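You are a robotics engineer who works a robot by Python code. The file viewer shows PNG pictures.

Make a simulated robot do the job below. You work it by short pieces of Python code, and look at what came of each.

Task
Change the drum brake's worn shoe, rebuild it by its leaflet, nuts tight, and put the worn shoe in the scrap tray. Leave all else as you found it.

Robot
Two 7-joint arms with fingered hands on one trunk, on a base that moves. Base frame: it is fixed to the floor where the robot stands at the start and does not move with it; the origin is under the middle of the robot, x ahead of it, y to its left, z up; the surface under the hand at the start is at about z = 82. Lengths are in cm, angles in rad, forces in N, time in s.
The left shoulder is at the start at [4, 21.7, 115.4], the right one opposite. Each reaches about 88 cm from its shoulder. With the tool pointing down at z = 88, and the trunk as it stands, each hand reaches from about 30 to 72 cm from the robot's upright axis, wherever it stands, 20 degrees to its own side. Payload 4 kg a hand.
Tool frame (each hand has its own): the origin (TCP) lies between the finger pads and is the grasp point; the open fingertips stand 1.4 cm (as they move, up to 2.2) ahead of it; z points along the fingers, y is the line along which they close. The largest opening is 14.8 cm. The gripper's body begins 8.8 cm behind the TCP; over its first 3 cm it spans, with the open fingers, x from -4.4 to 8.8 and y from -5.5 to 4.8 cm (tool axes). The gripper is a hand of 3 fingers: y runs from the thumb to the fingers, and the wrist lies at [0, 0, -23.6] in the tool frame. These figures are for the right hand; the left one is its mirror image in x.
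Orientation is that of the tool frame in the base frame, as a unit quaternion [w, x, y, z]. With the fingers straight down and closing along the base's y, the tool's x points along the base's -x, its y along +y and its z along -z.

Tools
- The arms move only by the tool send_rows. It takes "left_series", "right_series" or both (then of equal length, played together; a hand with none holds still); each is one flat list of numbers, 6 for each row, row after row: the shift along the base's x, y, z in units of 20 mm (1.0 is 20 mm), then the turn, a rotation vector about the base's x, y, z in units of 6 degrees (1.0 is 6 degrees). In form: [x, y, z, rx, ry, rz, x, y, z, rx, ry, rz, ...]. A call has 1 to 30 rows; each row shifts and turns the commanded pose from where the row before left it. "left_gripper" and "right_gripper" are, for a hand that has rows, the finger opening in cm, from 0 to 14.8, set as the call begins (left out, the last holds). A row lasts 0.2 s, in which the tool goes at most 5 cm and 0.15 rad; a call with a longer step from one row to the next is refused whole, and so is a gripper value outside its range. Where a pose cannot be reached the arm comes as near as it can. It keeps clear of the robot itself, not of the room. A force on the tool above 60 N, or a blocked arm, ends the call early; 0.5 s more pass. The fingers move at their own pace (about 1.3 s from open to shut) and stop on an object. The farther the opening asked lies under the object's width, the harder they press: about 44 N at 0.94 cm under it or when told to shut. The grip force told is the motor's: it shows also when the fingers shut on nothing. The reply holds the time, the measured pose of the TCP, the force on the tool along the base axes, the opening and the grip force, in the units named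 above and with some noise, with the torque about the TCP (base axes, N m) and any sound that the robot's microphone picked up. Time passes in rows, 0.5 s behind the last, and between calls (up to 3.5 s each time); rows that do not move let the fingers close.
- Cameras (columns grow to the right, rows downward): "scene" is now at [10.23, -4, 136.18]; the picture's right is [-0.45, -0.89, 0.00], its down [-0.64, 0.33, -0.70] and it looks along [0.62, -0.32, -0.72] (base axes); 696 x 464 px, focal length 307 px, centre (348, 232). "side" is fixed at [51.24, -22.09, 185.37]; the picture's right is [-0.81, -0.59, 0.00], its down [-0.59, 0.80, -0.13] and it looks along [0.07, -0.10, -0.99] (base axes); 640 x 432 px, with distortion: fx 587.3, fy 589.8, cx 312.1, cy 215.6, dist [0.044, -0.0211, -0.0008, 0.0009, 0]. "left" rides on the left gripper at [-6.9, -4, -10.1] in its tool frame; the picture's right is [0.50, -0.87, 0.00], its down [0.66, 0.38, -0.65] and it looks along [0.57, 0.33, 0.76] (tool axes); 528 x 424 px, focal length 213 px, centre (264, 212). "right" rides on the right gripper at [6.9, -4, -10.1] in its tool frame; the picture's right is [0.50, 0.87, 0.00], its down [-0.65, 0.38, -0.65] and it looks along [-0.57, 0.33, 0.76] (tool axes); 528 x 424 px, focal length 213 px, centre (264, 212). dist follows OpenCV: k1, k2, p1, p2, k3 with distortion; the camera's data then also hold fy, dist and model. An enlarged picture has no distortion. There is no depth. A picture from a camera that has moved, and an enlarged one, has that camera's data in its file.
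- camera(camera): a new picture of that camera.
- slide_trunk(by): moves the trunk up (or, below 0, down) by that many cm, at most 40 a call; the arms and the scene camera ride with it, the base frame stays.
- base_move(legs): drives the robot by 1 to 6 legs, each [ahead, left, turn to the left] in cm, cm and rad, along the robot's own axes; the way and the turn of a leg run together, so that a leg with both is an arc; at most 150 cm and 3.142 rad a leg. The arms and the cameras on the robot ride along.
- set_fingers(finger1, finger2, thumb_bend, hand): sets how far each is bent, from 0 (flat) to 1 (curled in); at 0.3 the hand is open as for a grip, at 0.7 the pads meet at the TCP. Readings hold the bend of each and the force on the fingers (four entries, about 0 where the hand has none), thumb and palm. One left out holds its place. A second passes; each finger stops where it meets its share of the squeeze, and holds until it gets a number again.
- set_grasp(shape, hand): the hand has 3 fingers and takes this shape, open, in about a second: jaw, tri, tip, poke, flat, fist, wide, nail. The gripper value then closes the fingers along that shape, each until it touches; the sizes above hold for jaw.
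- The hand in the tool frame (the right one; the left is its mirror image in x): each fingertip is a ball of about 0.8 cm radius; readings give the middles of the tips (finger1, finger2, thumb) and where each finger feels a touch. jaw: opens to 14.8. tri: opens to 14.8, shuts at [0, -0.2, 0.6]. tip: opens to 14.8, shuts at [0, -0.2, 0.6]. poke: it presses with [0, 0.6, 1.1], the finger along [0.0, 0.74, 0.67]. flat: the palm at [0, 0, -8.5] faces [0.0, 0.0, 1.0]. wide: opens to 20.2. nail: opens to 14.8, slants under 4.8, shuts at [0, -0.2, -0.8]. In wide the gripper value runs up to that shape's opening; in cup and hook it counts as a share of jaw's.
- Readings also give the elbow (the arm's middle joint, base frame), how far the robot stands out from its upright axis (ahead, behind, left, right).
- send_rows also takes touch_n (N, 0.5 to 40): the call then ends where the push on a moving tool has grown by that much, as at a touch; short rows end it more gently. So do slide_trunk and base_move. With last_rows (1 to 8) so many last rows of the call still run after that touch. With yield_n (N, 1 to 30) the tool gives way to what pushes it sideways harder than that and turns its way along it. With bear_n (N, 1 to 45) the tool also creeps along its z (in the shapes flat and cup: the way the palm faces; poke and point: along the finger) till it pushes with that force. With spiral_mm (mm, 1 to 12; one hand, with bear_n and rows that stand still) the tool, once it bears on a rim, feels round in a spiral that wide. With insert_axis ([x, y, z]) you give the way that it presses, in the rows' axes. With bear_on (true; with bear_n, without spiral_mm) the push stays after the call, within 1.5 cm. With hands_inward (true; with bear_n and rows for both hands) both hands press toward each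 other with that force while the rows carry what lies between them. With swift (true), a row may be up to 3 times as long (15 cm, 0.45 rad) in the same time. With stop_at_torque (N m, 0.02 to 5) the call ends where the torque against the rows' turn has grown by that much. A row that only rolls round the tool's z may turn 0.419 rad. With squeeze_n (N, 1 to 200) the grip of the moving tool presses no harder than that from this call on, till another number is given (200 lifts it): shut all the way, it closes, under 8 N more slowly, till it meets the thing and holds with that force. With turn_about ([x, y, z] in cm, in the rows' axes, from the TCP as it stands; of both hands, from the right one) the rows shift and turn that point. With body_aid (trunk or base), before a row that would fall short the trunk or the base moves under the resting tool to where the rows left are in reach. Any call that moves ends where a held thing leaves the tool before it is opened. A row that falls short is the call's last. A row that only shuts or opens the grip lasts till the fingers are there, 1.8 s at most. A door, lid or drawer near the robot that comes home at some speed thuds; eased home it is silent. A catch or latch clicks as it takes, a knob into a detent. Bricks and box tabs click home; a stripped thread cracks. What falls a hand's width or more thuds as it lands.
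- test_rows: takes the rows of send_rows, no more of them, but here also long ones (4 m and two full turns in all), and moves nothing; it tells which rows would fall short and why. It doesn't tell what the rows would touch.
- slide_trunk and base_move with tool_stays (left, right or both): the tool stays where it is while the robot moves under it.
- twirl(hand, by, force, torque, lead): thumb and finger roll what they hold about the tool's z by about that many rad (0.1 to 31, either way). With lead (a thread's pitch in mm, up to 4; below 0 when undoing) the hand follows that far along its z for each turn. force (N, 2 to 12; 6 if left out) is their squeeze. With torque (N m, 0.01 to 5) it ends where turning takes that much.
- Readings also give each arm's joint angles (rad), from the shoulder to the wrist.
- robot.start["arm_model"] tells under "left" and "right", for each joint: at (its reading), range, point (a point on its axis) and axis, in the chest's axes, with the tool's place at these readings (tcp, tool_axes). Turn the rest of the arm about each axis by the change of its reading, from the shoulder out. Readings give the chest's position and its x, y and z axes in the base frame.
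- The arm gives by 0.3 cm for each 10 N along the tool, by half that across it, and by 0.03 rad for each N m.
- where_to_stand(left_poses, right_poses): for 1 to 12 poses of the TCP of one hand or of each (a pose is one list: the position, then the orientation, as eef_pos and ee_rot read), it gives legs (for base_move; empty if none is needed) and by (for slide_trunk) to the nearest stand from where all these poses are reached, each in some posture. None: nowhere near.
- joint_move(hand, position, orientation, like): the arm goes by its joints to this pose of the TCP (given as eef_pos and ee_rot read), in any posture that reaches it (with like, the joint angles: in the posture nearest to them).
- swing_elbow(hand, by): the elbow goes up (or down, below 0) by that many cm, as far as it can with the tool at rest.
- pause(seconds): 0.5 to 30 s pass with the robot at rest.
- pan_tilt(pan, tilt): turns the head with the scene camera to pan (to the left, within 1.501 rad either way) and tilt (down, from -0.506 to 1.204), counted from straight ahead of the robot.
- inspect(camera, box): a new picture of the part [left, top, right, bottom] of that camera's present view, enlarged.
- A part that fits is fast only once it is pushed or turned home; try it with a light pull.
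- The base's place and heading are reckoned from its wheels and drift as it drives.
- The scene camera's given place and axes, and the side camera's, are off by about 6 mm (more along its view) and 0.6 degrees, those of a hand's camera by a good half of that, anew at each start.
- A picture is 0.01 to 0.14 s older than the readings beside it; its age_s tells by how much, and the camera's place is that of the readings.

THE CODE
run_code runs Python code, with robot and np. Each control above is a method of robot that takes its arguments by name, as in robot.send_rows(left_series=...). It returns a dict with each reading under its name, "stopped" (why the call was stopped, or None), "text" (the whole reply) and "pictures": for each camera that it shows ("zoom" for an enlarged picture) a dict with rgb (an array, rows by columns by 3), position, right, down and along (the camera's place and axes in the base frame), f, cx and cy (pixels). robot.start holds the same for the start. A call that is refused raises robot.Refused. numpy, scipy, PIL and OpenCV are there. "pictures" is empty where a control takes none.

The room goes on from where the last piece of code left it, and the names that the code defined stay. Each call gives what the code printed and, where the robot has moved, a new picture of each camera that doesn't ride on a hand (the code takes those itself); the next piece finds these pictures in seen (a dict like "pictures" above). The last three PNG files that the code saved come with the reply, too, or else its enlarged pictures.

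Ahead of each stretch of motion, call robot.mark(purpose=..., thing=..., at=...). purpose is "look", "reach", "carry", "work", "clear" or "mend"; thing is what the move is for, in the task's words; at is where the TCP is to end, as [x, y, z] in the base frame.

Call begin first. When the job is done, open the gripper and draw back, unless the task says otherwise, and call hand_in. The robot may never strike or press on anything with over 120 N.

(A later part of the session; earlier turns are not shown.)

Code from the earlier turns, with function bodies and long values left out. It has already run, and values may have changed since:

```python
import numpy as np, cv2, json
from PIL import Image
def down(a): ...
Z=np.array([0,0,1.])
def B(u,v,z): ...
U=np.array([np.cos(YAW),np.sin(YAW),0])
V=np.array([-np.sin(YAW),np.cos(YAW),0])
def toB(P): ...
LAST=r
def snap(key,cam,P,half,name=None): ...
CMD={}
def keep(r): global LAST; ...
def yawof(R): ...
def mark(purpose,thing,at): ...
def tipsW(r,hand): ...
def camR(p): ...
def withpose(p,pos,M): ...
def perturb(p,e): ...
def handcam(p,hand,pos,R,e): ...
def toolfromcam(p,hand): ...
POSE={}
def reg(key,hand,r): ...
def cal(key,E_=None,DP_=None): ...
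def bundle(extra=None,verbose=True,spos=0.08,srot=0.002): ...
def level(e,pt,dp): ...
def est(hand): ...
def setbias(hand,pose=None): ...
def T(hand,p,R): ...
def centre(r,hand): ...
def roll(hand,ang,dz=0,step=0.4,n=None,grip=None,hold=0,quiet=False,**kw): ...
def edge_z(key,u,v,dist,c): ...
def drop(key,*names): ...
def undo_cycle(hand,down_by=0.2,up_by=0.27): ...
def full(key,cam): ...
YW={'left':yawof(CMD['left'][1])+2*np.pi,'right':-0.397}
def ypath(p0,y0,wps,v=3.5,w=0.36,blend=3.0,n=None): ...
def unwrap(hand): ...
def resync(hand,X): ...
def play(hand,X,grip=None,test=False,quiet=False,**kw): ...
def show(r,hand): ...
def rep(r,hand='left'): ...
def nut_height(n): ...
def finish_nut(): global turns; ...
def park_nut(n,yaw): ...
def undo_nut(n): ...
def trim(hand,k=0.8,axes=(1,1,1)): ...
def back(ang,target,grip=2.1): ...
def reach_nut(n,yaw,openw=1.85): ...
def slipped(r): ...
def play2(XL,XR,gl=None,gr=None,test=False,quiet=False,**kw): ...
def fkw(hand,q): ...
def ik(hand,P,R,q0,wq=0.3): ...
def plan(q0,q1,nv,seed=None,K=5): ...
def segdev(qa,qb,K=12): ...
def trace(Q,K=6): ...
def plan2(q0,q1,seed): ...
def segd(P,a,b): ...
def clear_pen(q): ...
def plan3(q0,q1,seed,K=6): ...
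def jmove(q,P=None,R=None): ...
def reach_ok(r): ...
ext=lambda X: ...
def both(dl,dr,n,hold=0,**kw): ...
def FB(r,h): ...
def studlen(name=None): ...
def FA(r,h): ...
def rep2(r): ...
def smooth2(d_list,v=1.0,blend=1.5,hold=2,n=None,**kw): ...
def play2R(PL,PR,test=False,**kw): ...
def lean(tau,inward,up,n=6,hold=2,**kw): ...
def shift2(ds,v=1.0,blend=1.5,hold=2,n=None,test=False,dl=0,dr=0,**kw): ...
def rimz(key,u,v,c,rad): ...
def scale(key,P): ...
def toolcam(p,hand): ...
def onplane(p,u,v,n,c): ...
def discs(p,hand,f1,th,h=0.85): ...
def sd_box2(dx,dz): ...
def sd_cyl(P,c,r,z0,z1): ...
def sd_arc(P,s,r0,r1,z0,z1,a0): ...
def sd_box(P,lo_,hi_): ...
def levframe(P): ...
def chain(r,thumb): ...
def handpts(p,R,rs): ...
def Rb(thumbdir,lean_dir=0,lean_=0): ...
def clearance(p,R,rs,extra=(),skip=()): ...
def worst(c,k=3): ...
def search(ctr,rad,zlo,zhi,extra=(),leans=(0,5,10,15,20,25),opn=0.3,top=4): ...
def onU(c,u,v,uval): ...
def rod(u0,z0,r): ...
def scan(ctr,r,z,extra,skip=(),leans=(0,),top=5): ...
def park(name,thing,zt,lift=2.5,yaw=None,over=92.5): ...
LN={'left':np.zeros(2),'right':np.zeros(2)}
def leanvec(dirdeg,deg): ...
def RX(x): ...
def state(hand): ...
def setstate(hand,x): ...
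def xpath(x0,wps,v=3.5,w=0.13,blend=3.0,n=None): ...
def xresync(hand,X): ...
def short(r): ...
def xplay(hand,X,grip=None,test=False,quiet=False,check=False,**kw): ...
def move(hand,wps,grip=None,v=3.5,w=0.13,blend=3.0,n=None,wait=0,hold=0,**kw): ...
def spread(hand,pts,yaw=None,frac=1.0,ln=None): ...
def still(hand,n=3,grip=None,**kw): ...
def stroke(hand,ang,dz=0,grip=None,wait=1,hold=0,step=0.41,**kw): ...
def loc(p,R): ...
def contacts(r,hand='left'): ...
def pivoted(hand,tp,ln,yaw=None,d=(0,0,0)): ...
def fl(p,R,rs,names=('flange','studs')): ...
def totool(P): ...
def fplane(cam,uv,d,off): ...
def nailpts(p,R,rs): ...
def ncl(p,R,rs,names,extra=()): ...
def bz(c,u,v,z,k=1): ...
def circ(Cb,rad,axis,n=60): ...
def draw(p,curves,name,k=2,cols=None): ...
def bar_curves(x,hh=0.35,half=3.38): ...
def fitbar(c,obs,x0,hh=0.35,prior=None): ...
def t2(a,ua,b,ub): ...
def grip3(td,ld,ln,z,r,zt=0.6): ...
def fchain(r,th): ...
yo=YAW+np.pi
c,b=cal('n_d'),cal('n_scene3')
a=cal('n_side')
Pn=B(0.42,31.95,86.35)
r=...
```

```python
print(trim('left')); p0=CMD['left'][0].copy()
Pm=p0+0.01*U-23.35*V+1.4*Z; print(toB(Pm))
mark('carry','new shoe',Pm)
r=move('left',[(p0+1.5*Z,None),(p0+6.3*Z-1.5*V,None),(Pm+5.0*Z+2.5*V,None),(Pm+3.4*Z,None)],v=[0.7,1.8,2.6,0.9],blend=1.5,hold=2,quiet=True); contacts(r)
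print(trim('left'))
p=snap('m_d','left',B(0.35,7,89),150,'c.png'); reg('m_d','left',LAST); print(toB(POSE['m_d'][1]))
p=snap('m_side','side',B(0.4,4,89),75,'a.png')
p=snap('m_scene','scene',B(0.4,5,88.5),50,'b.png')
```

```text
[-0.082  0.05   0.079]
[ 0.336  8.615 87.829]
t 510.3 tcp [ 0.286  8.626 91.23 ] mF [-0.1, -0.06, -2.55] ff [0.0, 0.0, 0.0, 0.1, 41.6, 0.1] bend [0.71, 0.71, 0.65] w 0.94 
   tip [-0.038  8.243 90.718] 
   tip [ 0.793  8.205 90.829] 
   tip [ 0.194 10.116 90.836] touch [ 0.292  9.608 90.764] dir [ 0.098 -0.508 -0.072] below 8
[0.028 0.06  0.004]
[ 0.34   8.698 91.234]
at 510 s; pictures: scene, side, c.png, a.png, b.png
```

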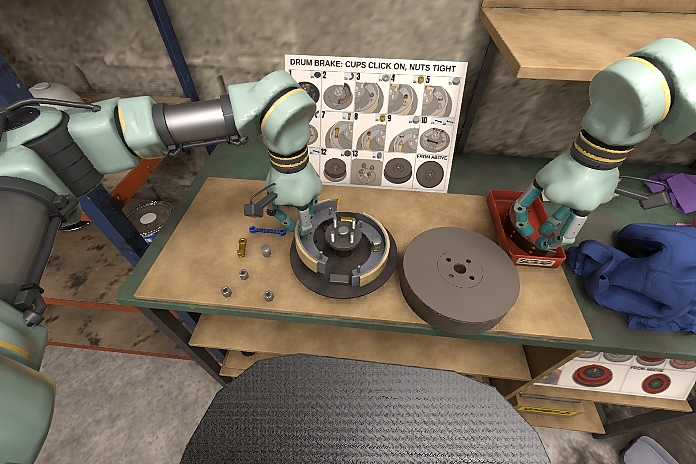

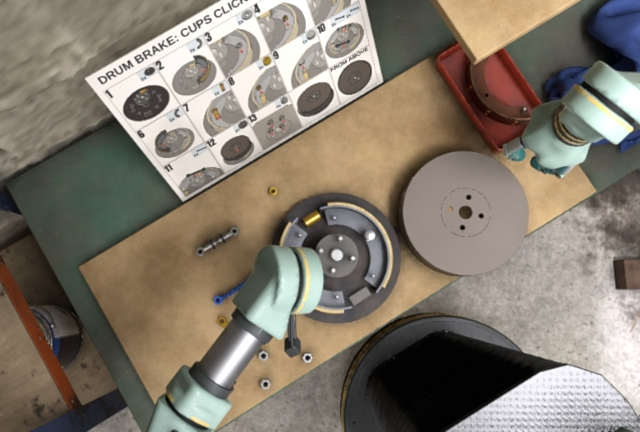

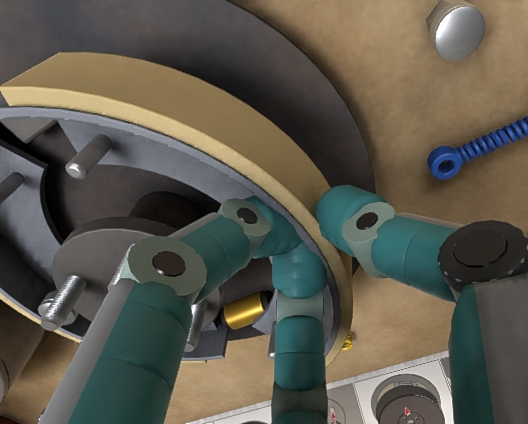

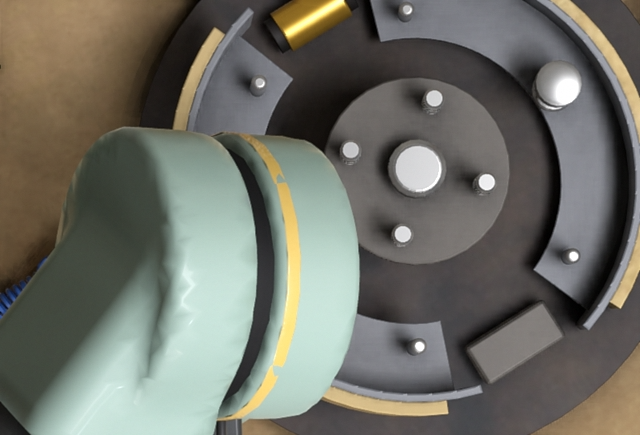

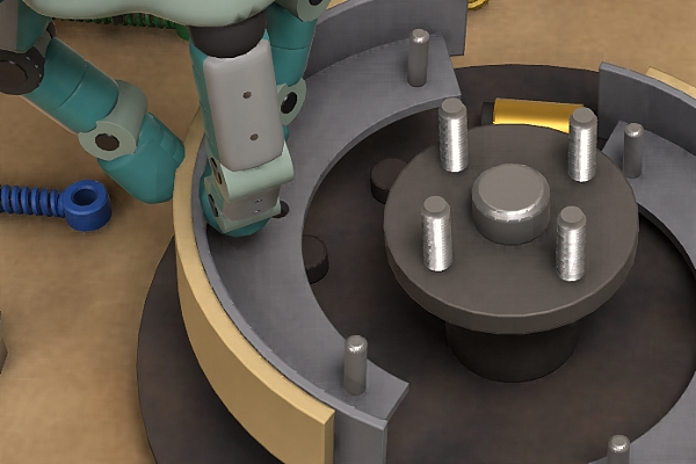

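```python
p=snap('m_sc2','scene',B(0.4,6.4,89.3),14,'a.png')
a,b,c=cal('m_side'),cal('m_scene'),cal('m_d')
fp,e1=t2(a,(258,84),b,(420,36)); npo,e2=t2(a,(416,346),b,(356,343)); print(fp,e1,npo,e2,t2(c,(75,170),b,(356,343)))
print('web corners',t2(a,(293,78),b,(460,94)),t2(a,(441,322),b,(408,384)))
a0,b0=cal('n_side'),cal('n_scene3')
print('on board: corners',t2(a0,(331,40),b0,(527,152)),t2(a0,(492,316),b0,(402,424)))
print('right posts',t2(a,(405,10),b,(634,129)),t2(a,(571,256),b,(618,442)))
```

```text
[ 6.25  3.75 91.04] [0.04, 0.04] [-5.22  3.83 90.97] [0.04, 0.04] (array([-5.24,  3.78, 91.02]), [0.01, 0.01])
web corners (array([ 5.91,  2.5 , 89.08]), [0.03, 0.03]) (array([-5.01,  2.53, 89.08]), [0.0, 0.0])
on board: corners (array([ 5.78, 25.55, 84.62]), [0.03, 0.03]) (array([-5.1 , 25.53, 84.55]), [0.01, 0.01])
right posts (array([ 6.  , -2.73, 87.98]), [0.02, 0.02]) (array([-5.52, -3.16, 87.91]), [0.02, 0.02])
at 510 s; pictures: a.png
```

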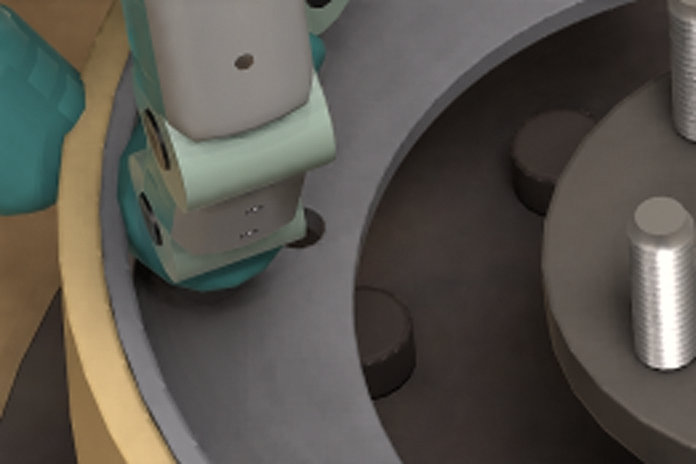

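```python
print(bz(cal('m_sc2'),298,229,89.4))
e=cal('e_side'); print('pin now',bz(e,270,260,88.4),t2(cal('y_side'),(277,130),cal('y_scene'),(346,118)))
hole=B(0.49,7.1,89.4); pp=POSE['m_d'][1]
tp=RX(state('left')).T@(hole-CMD['left'][0])
wp=pivoted('left',tp,leanvec(90,3.5),yaw=YW['left']+0.004,d=B(0.40,6.82,89.15)-hole)
print(toB(wp[0]))
mark('carry','new shoe',wp[0]-3.2*Z)
r=move('left',[wp],n=4,hold=1,quiet=True); contacts(r)
pe,_=est('left'); print('err',toB(pe)-toB(CMD['left'][0]))
p=snap('m_side','side',B(0.4,4,89),75,'a.png')
p=snap('m_scene','scene',B(0.4,5,88.5),50,'b.png')
p=snap('m_sc2','scene',B(0.4,6.4,89.3),14,'c.png')
```

```text
[ 0.49  7.08 89.4 ]
pin now [ 0.35  6.92 88.4 ] (array([ 0.38,  6.8 , 88.45]), [0.0, 0.0])
[ 0.243  8.51  90.883]
t 511.4 tcp [ 0.203  8.43  90.95 ] mF [0.2, 0.1, -2.2] ff [0.0, 0.1, 0.1, 0.1, 41.8, 0.1] bend [0.71, 0.71, 0.65] w 0.94 
   tip [-0.118  8.017 90.461] 
   tip [ 0.712  7.986 90.577] 
   tip [ 0.114  9.894 90.467] touch [ 0.242  9.36  90.547] dir [ 0.128 -0.535  0.081] below -8
err [-0.002 -0.098  0.015]
at 511 s; pictures: scene, side, a.png, b.png, c.png
```

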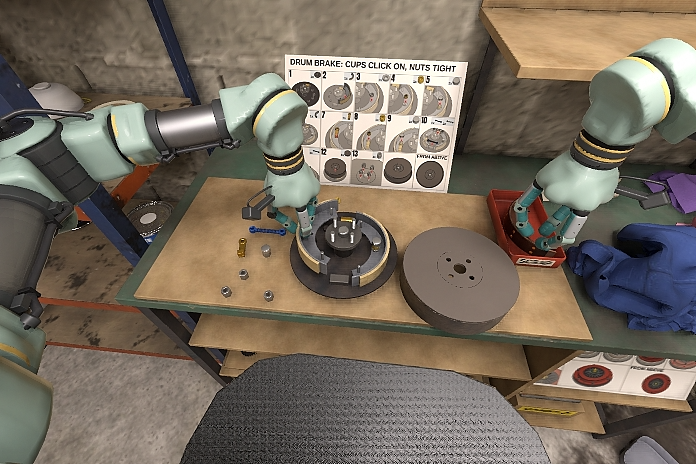

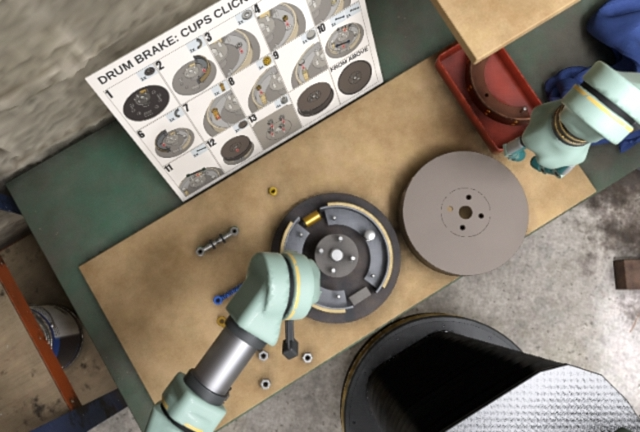

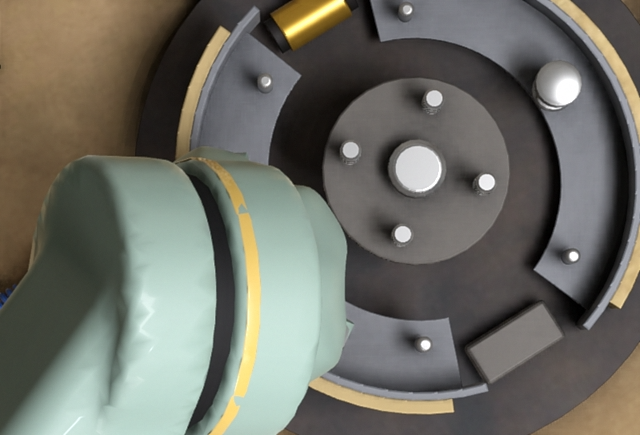

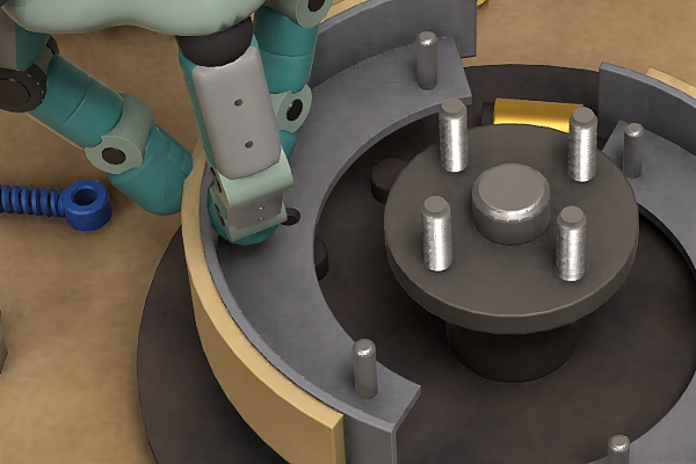

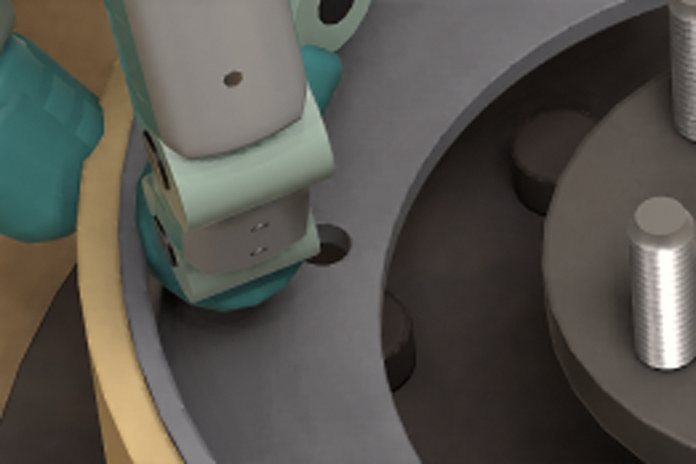

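```python
a,b=cal('m_side'),cal('m_scene')
fp,e1=t2(a,(264,82),b,(427,38)); npo,e2=t2(a,(424,344),b,(365,347)); print(fp,npo)
h1=(fp+npo)/2+[-0.01,3.215,-1.87]; h2=bz(cal('m_sc2'),325,244,h1[2]); print(h1,h2)
hh=(h1+h2)/2; d=np.array([0.39,6.83])-hh[:2]; print(d)
p0=CMD['left'][0].copy(); D=d[0]*U+d[1]*V
r=move('left',[(p0+D-0.25*Z,None),(p0+D-1.5*Z,None)],v=0.16,blend=0.1,touch_n=3,quiet=True); contacts(r); print(toB(p0),r['left_wrist_torque'])
p=snap('m_sc2','scene',B(0.4,6.4,88.6),14,'c.png')
```

```text
[ 6.2   3.53 91.03] [-5.32  3.55 90.96]
[ 0.43   6.755 89.125] [ 0.5   6.77 89.12]
[-0.075  0.068]
t 514.1 tcp [ 0.283  8.42  89.37 ] mF [-0.2, 1.0, -2.8] ff [0.0, 0.1, 0.1, 0.0, 43.0, 0.0] bend [0.71, 0.71, 0.65] w 0.95 
   tip [-0.038  8.006 88.881] 
   tip [ 0.792  7.975 88.998] 
   tip [ 0.194  9.883 88.884] touch [ 0.261  9.383 88.883] dir [ 0.067 -0.5   -0.001] below 0
[ 0.243  8.51  90.883] [0.04, -0.02, -0.01]
at 514 s; pictures: scene, side, c.png
```

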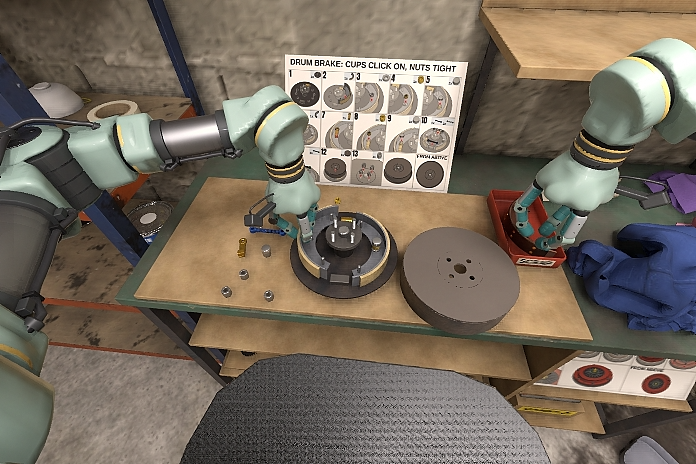

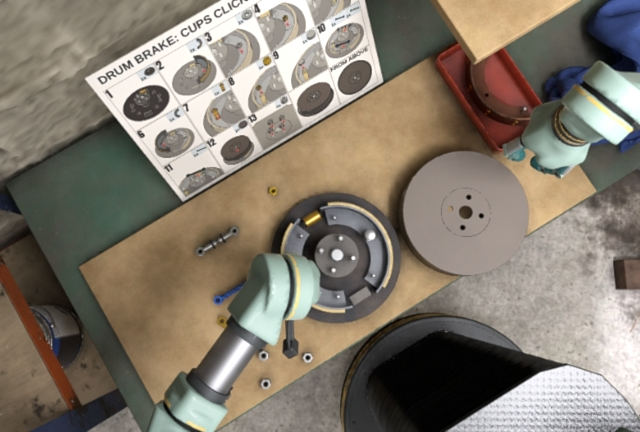

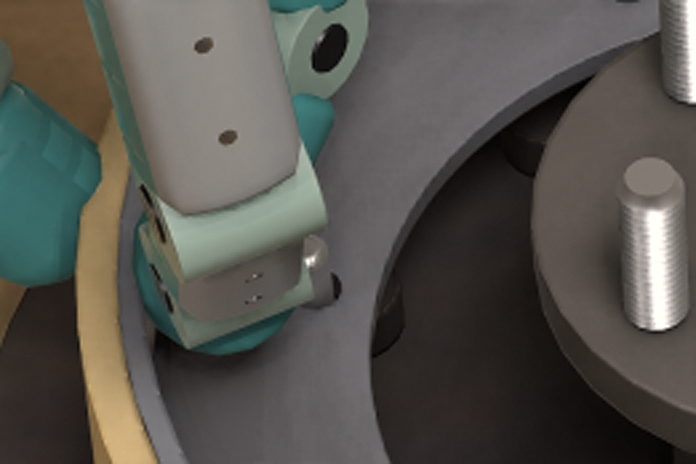

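```python
x=state('left'); tp=RX(x).T@(B(0.39,6.78,87.6)-x[:3])
wp=pivoted('left',tp,LN['left'],yaw=YW['left']+0.02,d=0.17*V-0.5*Z)
mark('carry','new shoe',wp[0]-1.05*Z)
r=move('left',[wp,(wp[0]-1.6*Z,None)],v=0.2,w=0.01,blend=0.1,touch_n=4.5,quiet=True); contacts(r); print(r['left_wrist_torque'])
p=snap('m_side','side',B(0.4,4,89),75,'a.png')
p=snap('m_scene','scene',B(0.4,5,88.5),50,'b.png')
```

```text
t 517.0 tcp [ 0.296  8.706 87.82 ] mF [0.4, 1.3, 0.0] ff [0.0, 0.1, 0.1, 0.1, 42.5, 0.0] bend [0.71, 0.71, 0.65] w 0.93 stopped in row 12 (left hand): the force on the tool changed by as much as was asked; the commanded pose now lies on the row's line, as far along as the tool got
   tip [-0.015  8.28  87.334] 
   tip [ 0.816  8.272 87.45 ] 
   tip [ 0.168 10.163 87.325] touch [ 0.317  9.701 87.375] dir [ 0.149 -0.462  0.051] below -6
[-0.01, 0.0, 0.01]
at 517 s; pictures: scene, side, a.png, b.png
```

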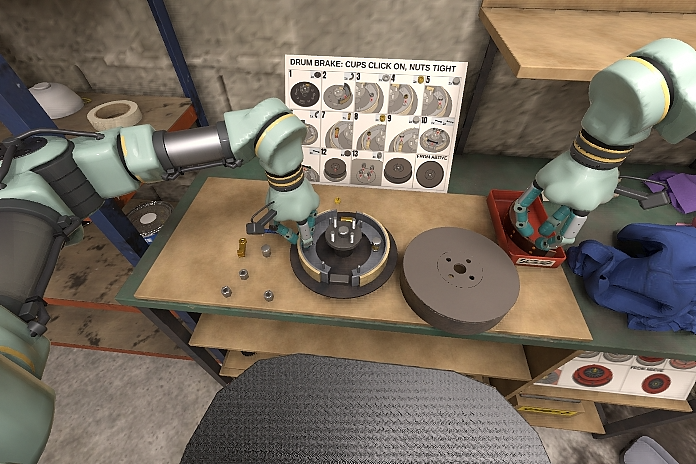

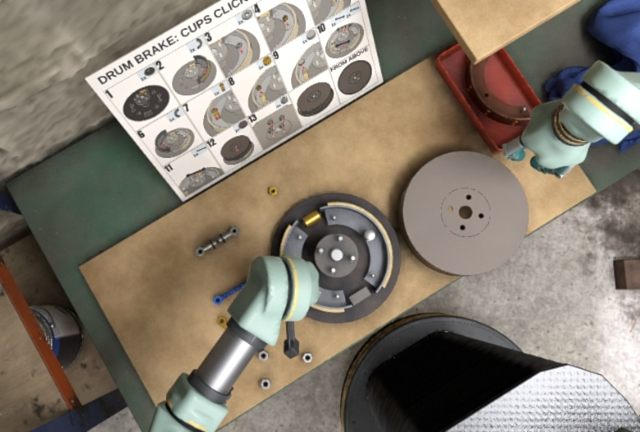

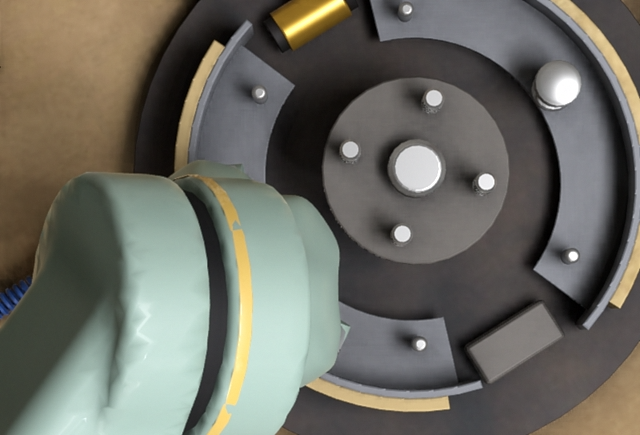

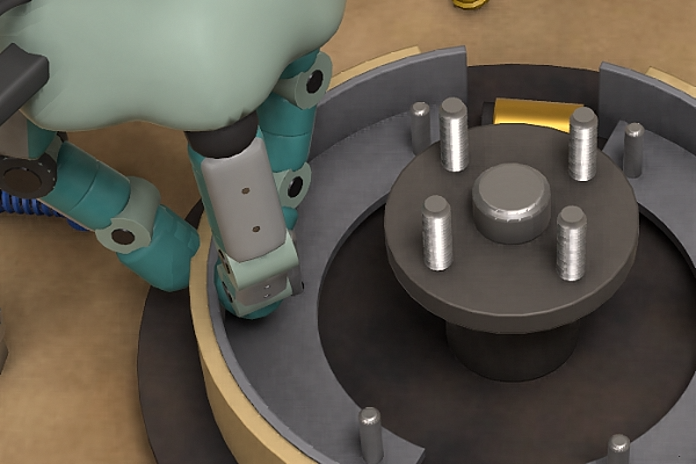

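```python
a,b=cal('m_side'),cal('m_scene')
print(t2(a,(259,93),b,(420,108)),t2(a,(419,344),b,(370,414)))
a0,b0=cal('n_side'),cal('n_scene3')
blk,_=t2(a0,(548,183),b0,(563,348)); ring,_=t2(a0,(474,104),b0,(577,273)); print(blk,ring)
tl2=np.arctan2(ring[1]-blk[1],ring[0]-blk[0]); print(np.degrees(tl2),np.linalg.norm((ring-blk)[:2]))
mark('clear','new shoe',CMD['left'][0]+3*Z)
r=still('left',n=3,grip=2.0,quiet=True); contacts(r)
p0=CMD['left'][0].copy()
yl=yo+tl2; Rl=down(yl)
Pl=B(blk[0],blk[1],84.62)-Rl@np.array([0,0.62,0.7]); print(toB(Pl))
mark('reach','lever',Pl)
r=move('left',[(p0+2.6*Z-0.1*V,None),(B(-1,14,91.0),yo+tl2*0.5,(0,0)),(Pl+4.5*Z-1.0*V,yl),(Pl+2.0*Z,None)],v=[0.8,2.2,2.2,1.0],blend=1.2,squeeze_n=16,quiet=True); contacts(r)
r=keep(robot.set_fingers(finger1=0.648,finger2=0.648,thumb_bend=0.555,hand='left')); contacts(r)
print(trim('left'))
p=snap('l_d','left',B(-0.8,22.3,84.5),65,'c.png'); reg('l_d','left',LAST); print(toB(POSE['l_d'][1]))
p=snap('m_side','side',B(0.4,1,88),80,'a.png')
p=snap('m_scene','scene',B(0.4,2,87.5),52,'b.png')
```

```text
(array([ 6.2 ,  3.86, 88.01]), [0.01, 0.01]) (array([-5.31,  3.63, 87.95]), [0.03, 0.03])
[-2.26 21.54 85.03] [ 1.36 22.53 84.09]
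15.295288675101776 3.7529321869706096
t 518.5 tcp [ 0.3    8.696 87.78 ] mF [0.15, -0.12, 0.08] ff [0.2, 0.1, 0.0, 0.1, 0.1, 0.1] bend [0.64, 0.64, 0.65] w 1.97 
   tip [-1.246  7.626 87.237] 
   tip [ 1.927  7.867 87.239] 
   tip [ 0.25  10.426 87.091] 
[-2.424 22.138 85.32 ]
t 521.7 tcp [-2.362 22.038 87.34 ] mF [0.0, -0.1, -0.7] ff [0.1, 0.1, 0.0, 0.0, 0.0, 0.0] bend [0.64, 0.65, 0.65] w 1.93 
   tip [-3.625 20.668 86.743] 
   tip [-0.598 21.649 86.737] 
   tip [-2.832 23.745 86.76 ] 
t 522.6 tcp [-2.353 22.042 87.34 ] mF [-0.15, 0.06, 0.06] ff [0.1, 0.0, 0.0, 0.0, 0.1, 0.1] bend [0.64, 0.64, 0.55] w 3.3 
   tip [-3.725 20.692 86.743] 
   tip [-0.589 21.653 86.737] 
   tip [-3.289 25.415 86.71 ] 
[ 0.045 -0.042  0.03 ]
[-2.351 22.111 87.357]
at 523 s; pictures: scene, side, c.png, a.png, b.png
```

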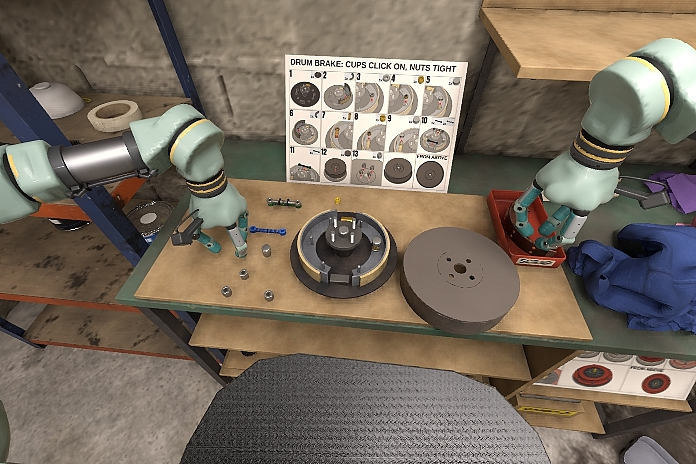

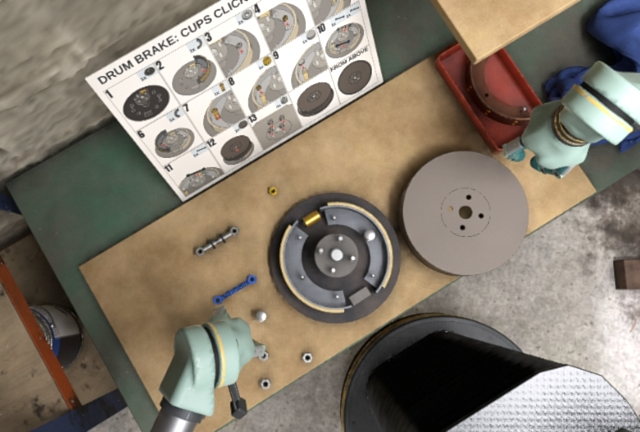

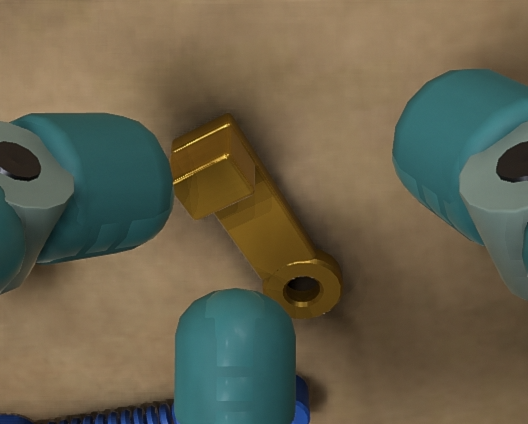

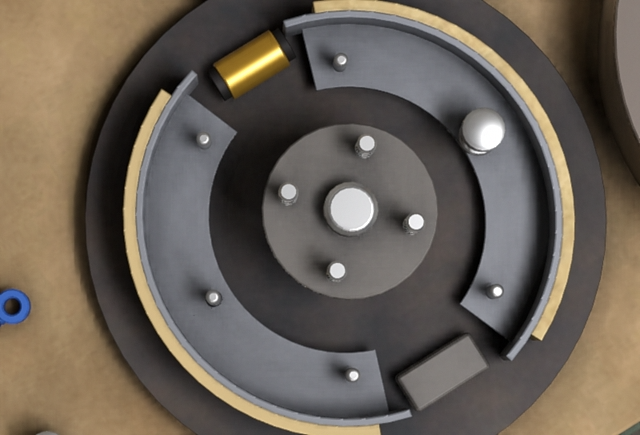

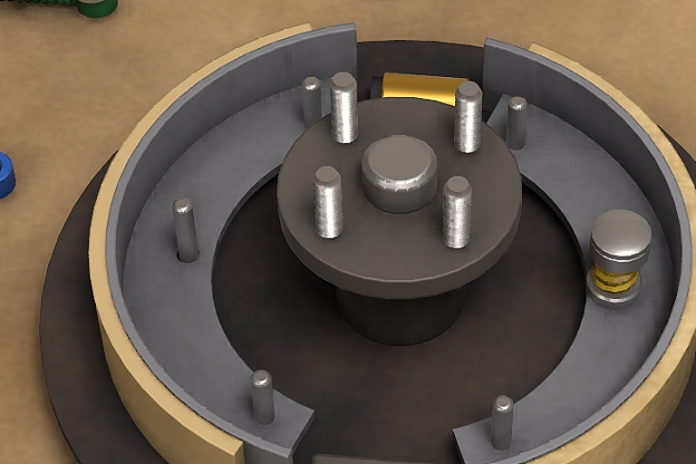

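```python
c=cal('l_d'); h,pp,RR=POSE['l_d']
bh=bz(c,213,187,84.9); rh=bz(c,302,289,83.95); print(bh,rh,np.degrees(np.arctan2(*(rh-bh)[1::-1])))
bb=0.6*bh+0.4*blk
Pl=B(bb[0],bb[1],84.62)-Rl@np.array([0,0.6,0.7]); print(toB(Pl))
r=move('left',[(Pl+0.7*Z,None),(Pl-0.3*Z,None)],v=[0.6,0.17],blend=0.2,touch_n=1.3,quiet=True); contacts(r)
r=keep(robot.set_fingers(finger1=0.70,finger2=0.70,hand='left')); contacts(r); print(r['left_fingertips'],r['left_touch'])
p=snap('l_d','left',B(-0.8,22.3,84.5),65,'c.png'); reg('l_d','left',LAST); print(toB(POSE['l_d'][1]))
```

```text
[-2.12 21.65 84.9 ] [ 1.39 22.6  83.95] 15.144562584573423
[-2.334 22.185 85.32 ]
t 525.3 tcp [-2.295 22.217 85.17 ] mF [-0.3, 0.4, 2.3] ff [0.0, 2.2, 0.0, 0.0, 0.1, 0.0] bend [0.64, 0.64, 0.55] w 3.32 stopped in row 11 (left hand): the force on the tool changed by as much as was asked; the commanded pose now lies on the row's line, as far along as the tool got
   tip [-3.666 20.867 84.57 ] 
   tip [-0.529 21.828 84.57 ] touch [-0.511 21.875 83.7  ] dir [ 0.018  0.047 -0.87 ] below 87
   tip [-3.226 25.758 84.55 ] 
t 526.5 tcp [-2.472 22.123 85.35 ] mF [-0.34, -0.46, 3.29] ff [4.3, 7.5, 0.0, 0.0, 0.0, 0.0] bend [0.69, 0.65, 0.55] w 2.53 
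   tip [-3.14  21.516 84.569] touch [-2.547 21.622 84.56 ] dir [ 0.594  0.106 -0.009] below 1
   tip [-0.946 21.734 84.584] touch [-1.178 21.75  83.954] dir [-0.232  0.016 -0.631] below 70
   tip [-3.394 25.665 84.723] 
[[-0.81, 0.4, 0.78], [1.36, 0.79, 0.77], [0.08, -3.66, 0.62]] [[-0.21, 0.46, 0.79], [1.14, 0.71, 1.4], None]
[-2.427 22.111 85.401]
at 527 s; pictures: scene, side, c.png
```

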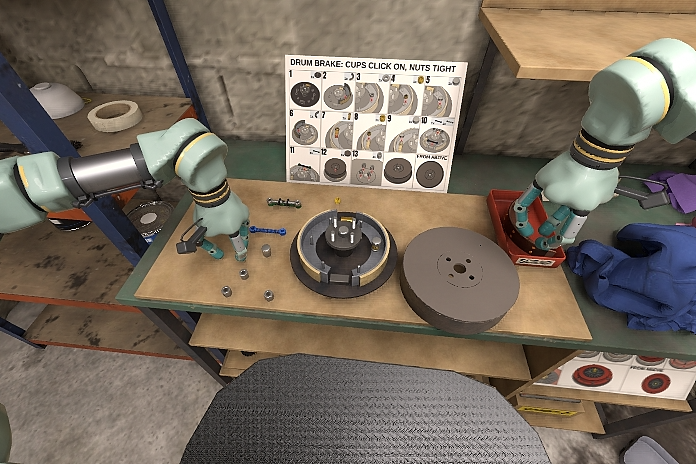

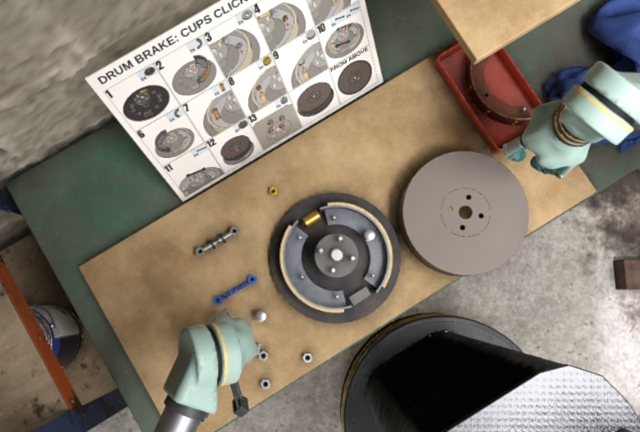

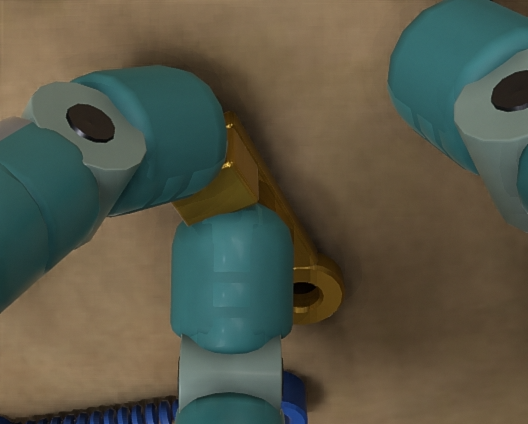

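```python
p0=CMD['left'][0].copy()
mark('carry','lever',B(-3.4,6.6,87.9))
r=move('left',[(p0+0.13*Z,None)],n=1,hold=3,quiet=True); contacts(r); print(r['left_fingertips'],r['left_touch'])
r=move('left',[(p0+1.5*Z,None)],v=0.35,quiet=True); contacts(r); print(r['left_fingertips'],r['left_touch'])
p=snap('l_d','left',B(-0.8,22.3,85.8),65,'c.png'); reg('l_d','left',LAST); print(toB(POSE['l_d'][1]))
```

```text
t 527.4 tcp [-2.424 22.11  85.37 ] mF [-0.71, 0.29, 1.93] ff [3.8, 5.9, 0.0, 0.0, 0.0, 0.0] bend [0.69, 0.65, 0.55] w 2.5 
   tip [-3.124 21.464 84.71 ] touch [-2.528 21.634 84.67 ] dir [ 0.596  0.169 -0.04 ] below 4
   tip [-0.9   21.722 84.6  ] touch [-1.293 21.715 84.2  ] dir [-0.393 -0.008 -0.4  ] below 46
   tip [-3.348 25.653 84.75 ] 
[[-0.85, 0.43, 0.66], [1.36, 0.79, 0.77], [0.08, -3.66, 0.62]] [[-0.23, 0.43, 0.7], [0.98, 0.69, 1.17], None]
resync to measured 0.18
t 529.2 tcp [-2.266 22.304 86.61 ] mF [0.3, 0.1, -0.7] ff [0.0, 0.0, 0.0, 0.0, 0.1, 0.1] bend [0.7, 0.66, 0.55] w 2.57 stopped in row 6 (left hand): the held thing left the tool; the commanded pose is now the measured one
   tip [-2.834 21.779 86.08 ] 
   tip [-1.119 21.892 85.86 ] 
   tip [-3.189 25.847 85.99 ] 
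Traceback (most recent call last):
  File "code185", line 4, in <module>
    r=move('left',[(p0+1.5*Z,None)],v=0.35,quiet=True); contacts(r); print(r['left_fingertips'],r['left_touch'])
                                                                                                ~^^^^^^^^^^^^^^
KeyError: 'left_touch'
at 529 s; pictures: scene, side
```

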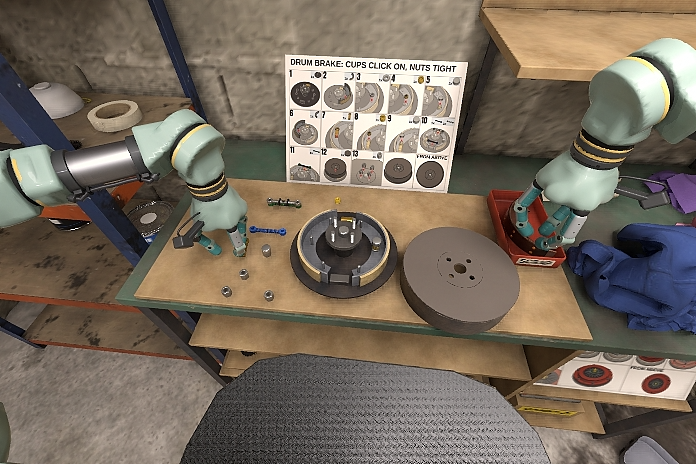

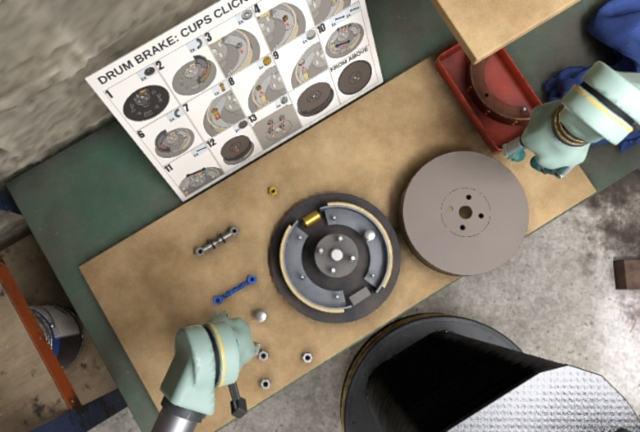

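```python
p=snap('l_d','left',B(-0.8,22.3,84.5),65,'c.png'); reg('l_d','left',LAST); print(toB(POSE['l_d'][1]),LAST['left_fingertips'],state('left'))
p=snap('l_s','scene',B(-0.8,22.0,84.6),22,'b.png')
```

```text
[-2.294 22.309 86.613] [[-0.69, 0.35, 0.53], [0.99, 0.71, 0.75], [0.08, -3.66, 0.62]] [57.695 -7.375 86.613  3.022  0.     0.   ]
at 529 s; pictures: c.png, b.png
```

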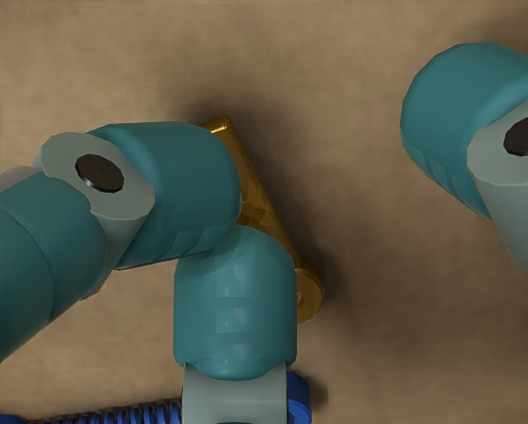

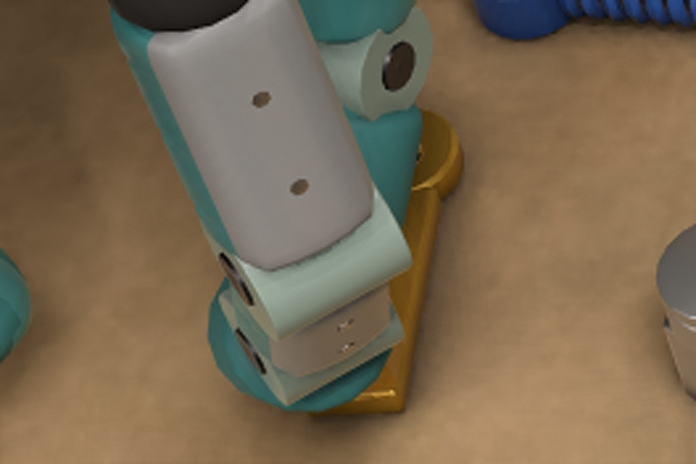

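```python
s=cal('l_s'); b0=cal('n_scene3')
d1=bz(s,404,411,83.6)-bz(b0,593,389,83.6); d2=bz(s,463,148,84.0)-bz(b0,606,274,84.0); print(d1,d2)
bb2=bb+np.r_[d1[:2],0]; dy=(d2[1]-d1[1])/4.2
yl=yl+np.clip(dy,-0.1,0.1); Rl=down(yl)
Pl=B(bb2[0],bb2[1],0)-Rl@np.array([0,0.58,0]); Pl[2]=85.3
mark('mend','lever',Pl)
r=keep(robot.set_fingers(finger1=0.652,finger2=0.652,hand='left')); print(r['left_fingertips'])
x0=state('left'); X=xpath(x0,[(Pl+0.55*Z,yl),(Pl-0.25*Z,None)],v=[0.35,0.14],blend=0.1); X=X+[X[-1]+np.r_[0,0,0.13,0,0,0]]
r=xplay('left',X,touch_n=1.2,last_rows=1,quiet=True); contacts(r)
print(trim('left',1.0),toB(CMD['left'][0]))
r=keep(robot.set_fingers(finger1=0.715,finger2=0.715,hand='left')); contacts(r); print(r['left_fingertips'],r.get('left_touch'))
p=snap('l_d','left',B(-0.8,22.3,84.5),65,'c.png'); reg('l_d','left',LAST); print(toB(POSE['l_d'][1]))
```

```text
[ 0.1  -0.02  0.  ] [ 0.16 -0.42  0.  ]
[[-1.37, 0.76, 0.54], [1.6, 0.91, 0.66], [0.08, -3.66, 0.62]]
t 532.7 tcp [-2.247 22.02  85.15 ] mF [0.3, 0.3, 0.5] ff [0.0, 0.7, 0.1, 0.0, 0.0, 0.1] bend [0.65, 0.65, 0.55] w 3.14 stopped in row 11 (left hand): the force on the tool changed by as much as was asked; the commanded pose now lies on the row's line, as far along as the tool got
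   tip [-3.455 21.02  84.614] 
   tip [-0.689 21.517 84.519] touch [-0.749 21.554 83.589] dir [-0.06   0.038 -0.93 ] below 86
   tip [-2.841 25.631 84.522] 
[-0.13  -0.104 -0.   ] [-2.256 22.012 85.167]
t 533.6 tcp [-2.278 21.911 85.46 ] mF [0.62, -0.39, 2.53] ff [4.3, 9.7, 0.0, 0.1, 0.0, 0.1] bend [0.67, 0.67, 0.55] w 2.71 
   tip [-3.331 21.177 84.658] touch [-2.685 21.317 84.649] dir [ 0.645  0.14  -0.009] below 1
   tip [-1.13  21.594 84.602] touch [-1.407 21.451 84.151] dir [-0.278 -0.143 -0.451] below 55
   tip [-2.863 25.525 84.841] 
[[-1.17, 0.53, 0.8], [1.07, 0.52, 0.86], [0.08, -3.66, 0.62]] [[-0.51, 0.51, 0.81], [0.77, 0.61, 1.31], None]
[-2.209 21.916 85.461]
at 534 s; pictures: scene, side, c.png
```

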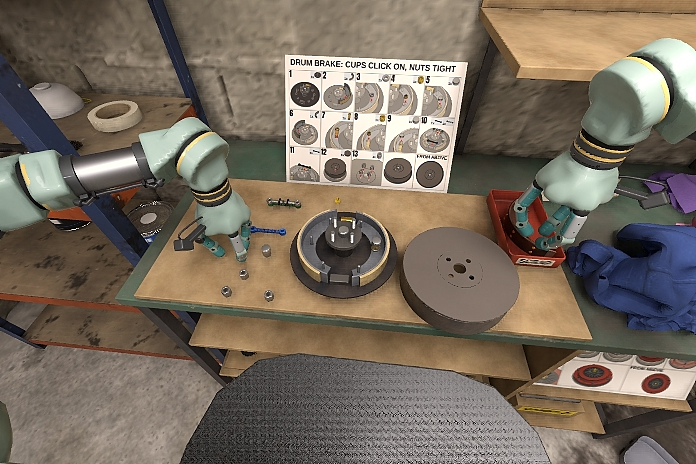

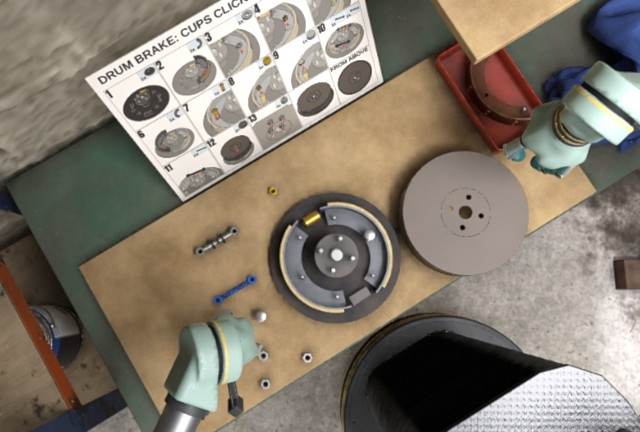

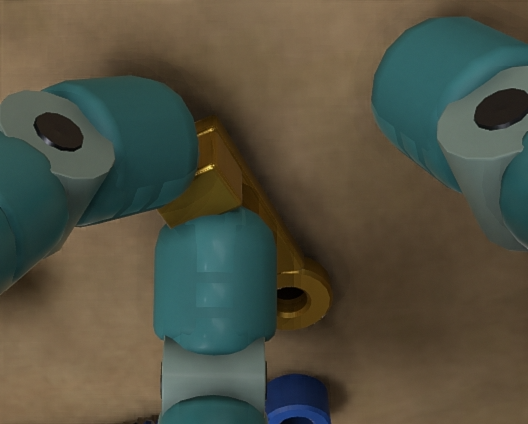

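```python
p0=CMD['left'][0].copy()
r=move('left',[(p0+0.1*Z,None)],n=1,squeeze_n=20,quiet=True)
r=keep(robot.set_fingers(finger1=0.72,finger2=0.72,hand='left')); contacts(r); print(r['left_fingertips'],r.get('left_touch'))
mark('carry','lever',B(-3.4,6.6,87.9))
r=move('left',[(p0+1.6*Z,None)],v=0.3,quiet=True); contacts(r); print(r['left_fingertips'],r.get('left_touch'))
p=snap('l_d','left',B(-0.8,22.3,85.8),65,'c.png'); reg('l_d','left',LAST); print(toB(POSE['l_d'][1]))
```

```text
t 534.9 tcp [-2.347 21.947 85.3  ] mF [-0.33, -0.82, 1.78] ff [7.7, 9.1, 0.1, 0.0, 0.0, 0.0] bend [0.68, 0.68, 0.55] w 2.44 
   tip [-3.278 21.472 84.552] touch [-2.724 21.614 84.551] dir [ 0.554  0.142 -0.001] below 0
   tip [-1.128 21.723 84.548] touch [-1.686 21.6   84.359] dir [-0.557 -0.122 -0.189] below 18
   tip [-2.927 25.562 84.679] 
[[-1.0, 0.3, 0.75], [1.16, 0.44, 0.75], [0.08, -3.66, 0.62]] [[-0.43, 0.26, 0.75], [0.59, 0.46, 0.94], None]
t 536.7 tcp [-2.283 22.135 86.82 ] mF [-0.1, -0.4, -1.2] ff [7.3, 7.2, 0.0, 0.1, 0.0, 0.0] bend [0.69, 0.67, 0.55] w 2.36 
   tip [-3.214 21.66  86.072] touch [-2.64  21.745 86.111] dir [0.574 0.085 0.039] below -4
   tip [-1.087 21.978 86.048] touch [-1.689 21.99  86.099] dir [-0.602  0.012  0.051] below -5
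   tip [-2.863 25.75  86.199] 
[[-1.0, 0.3, 0.75], [1.15, 0.37, 0.77], [0.08, -3.66, 0.62]] [[-0.42, 0.32, 0.71], [0.56, 0.25, 0.72], None]
[-2.319 22.149 86.866]
at 537 s; pictures: scene, side, c.png
```

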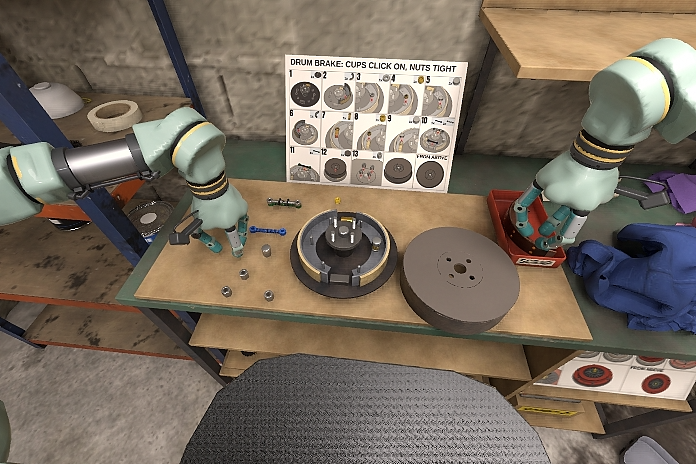

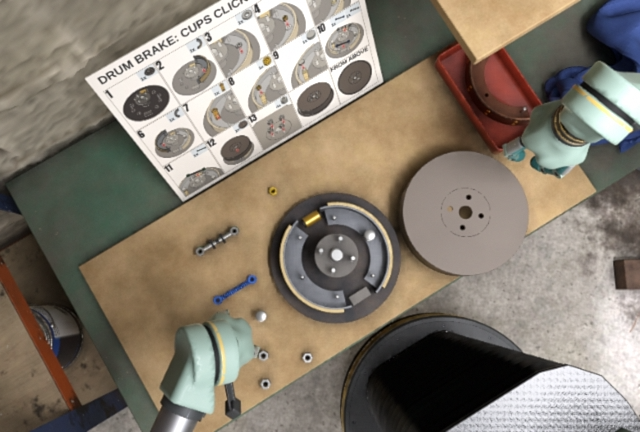

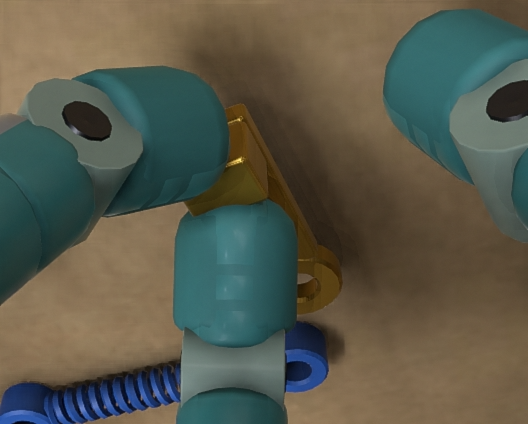

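```python
p=snap('l_d','left',B(-0.8,22.3,85.8),42,'c.png'); reg('l_d','left',LAST)
Image.open('c.png').resize((1056,848),Image.LANCZOS).save('c.png')
p=snap('l_s','scene',B(-0.8,22.0,85.6),18,'b.png')
p=snap('l_side','side',B(0.5,22.0,85.6),24,'a.png')
```

```text
at 537 s; pictures: c.png, b.png, a.png
```

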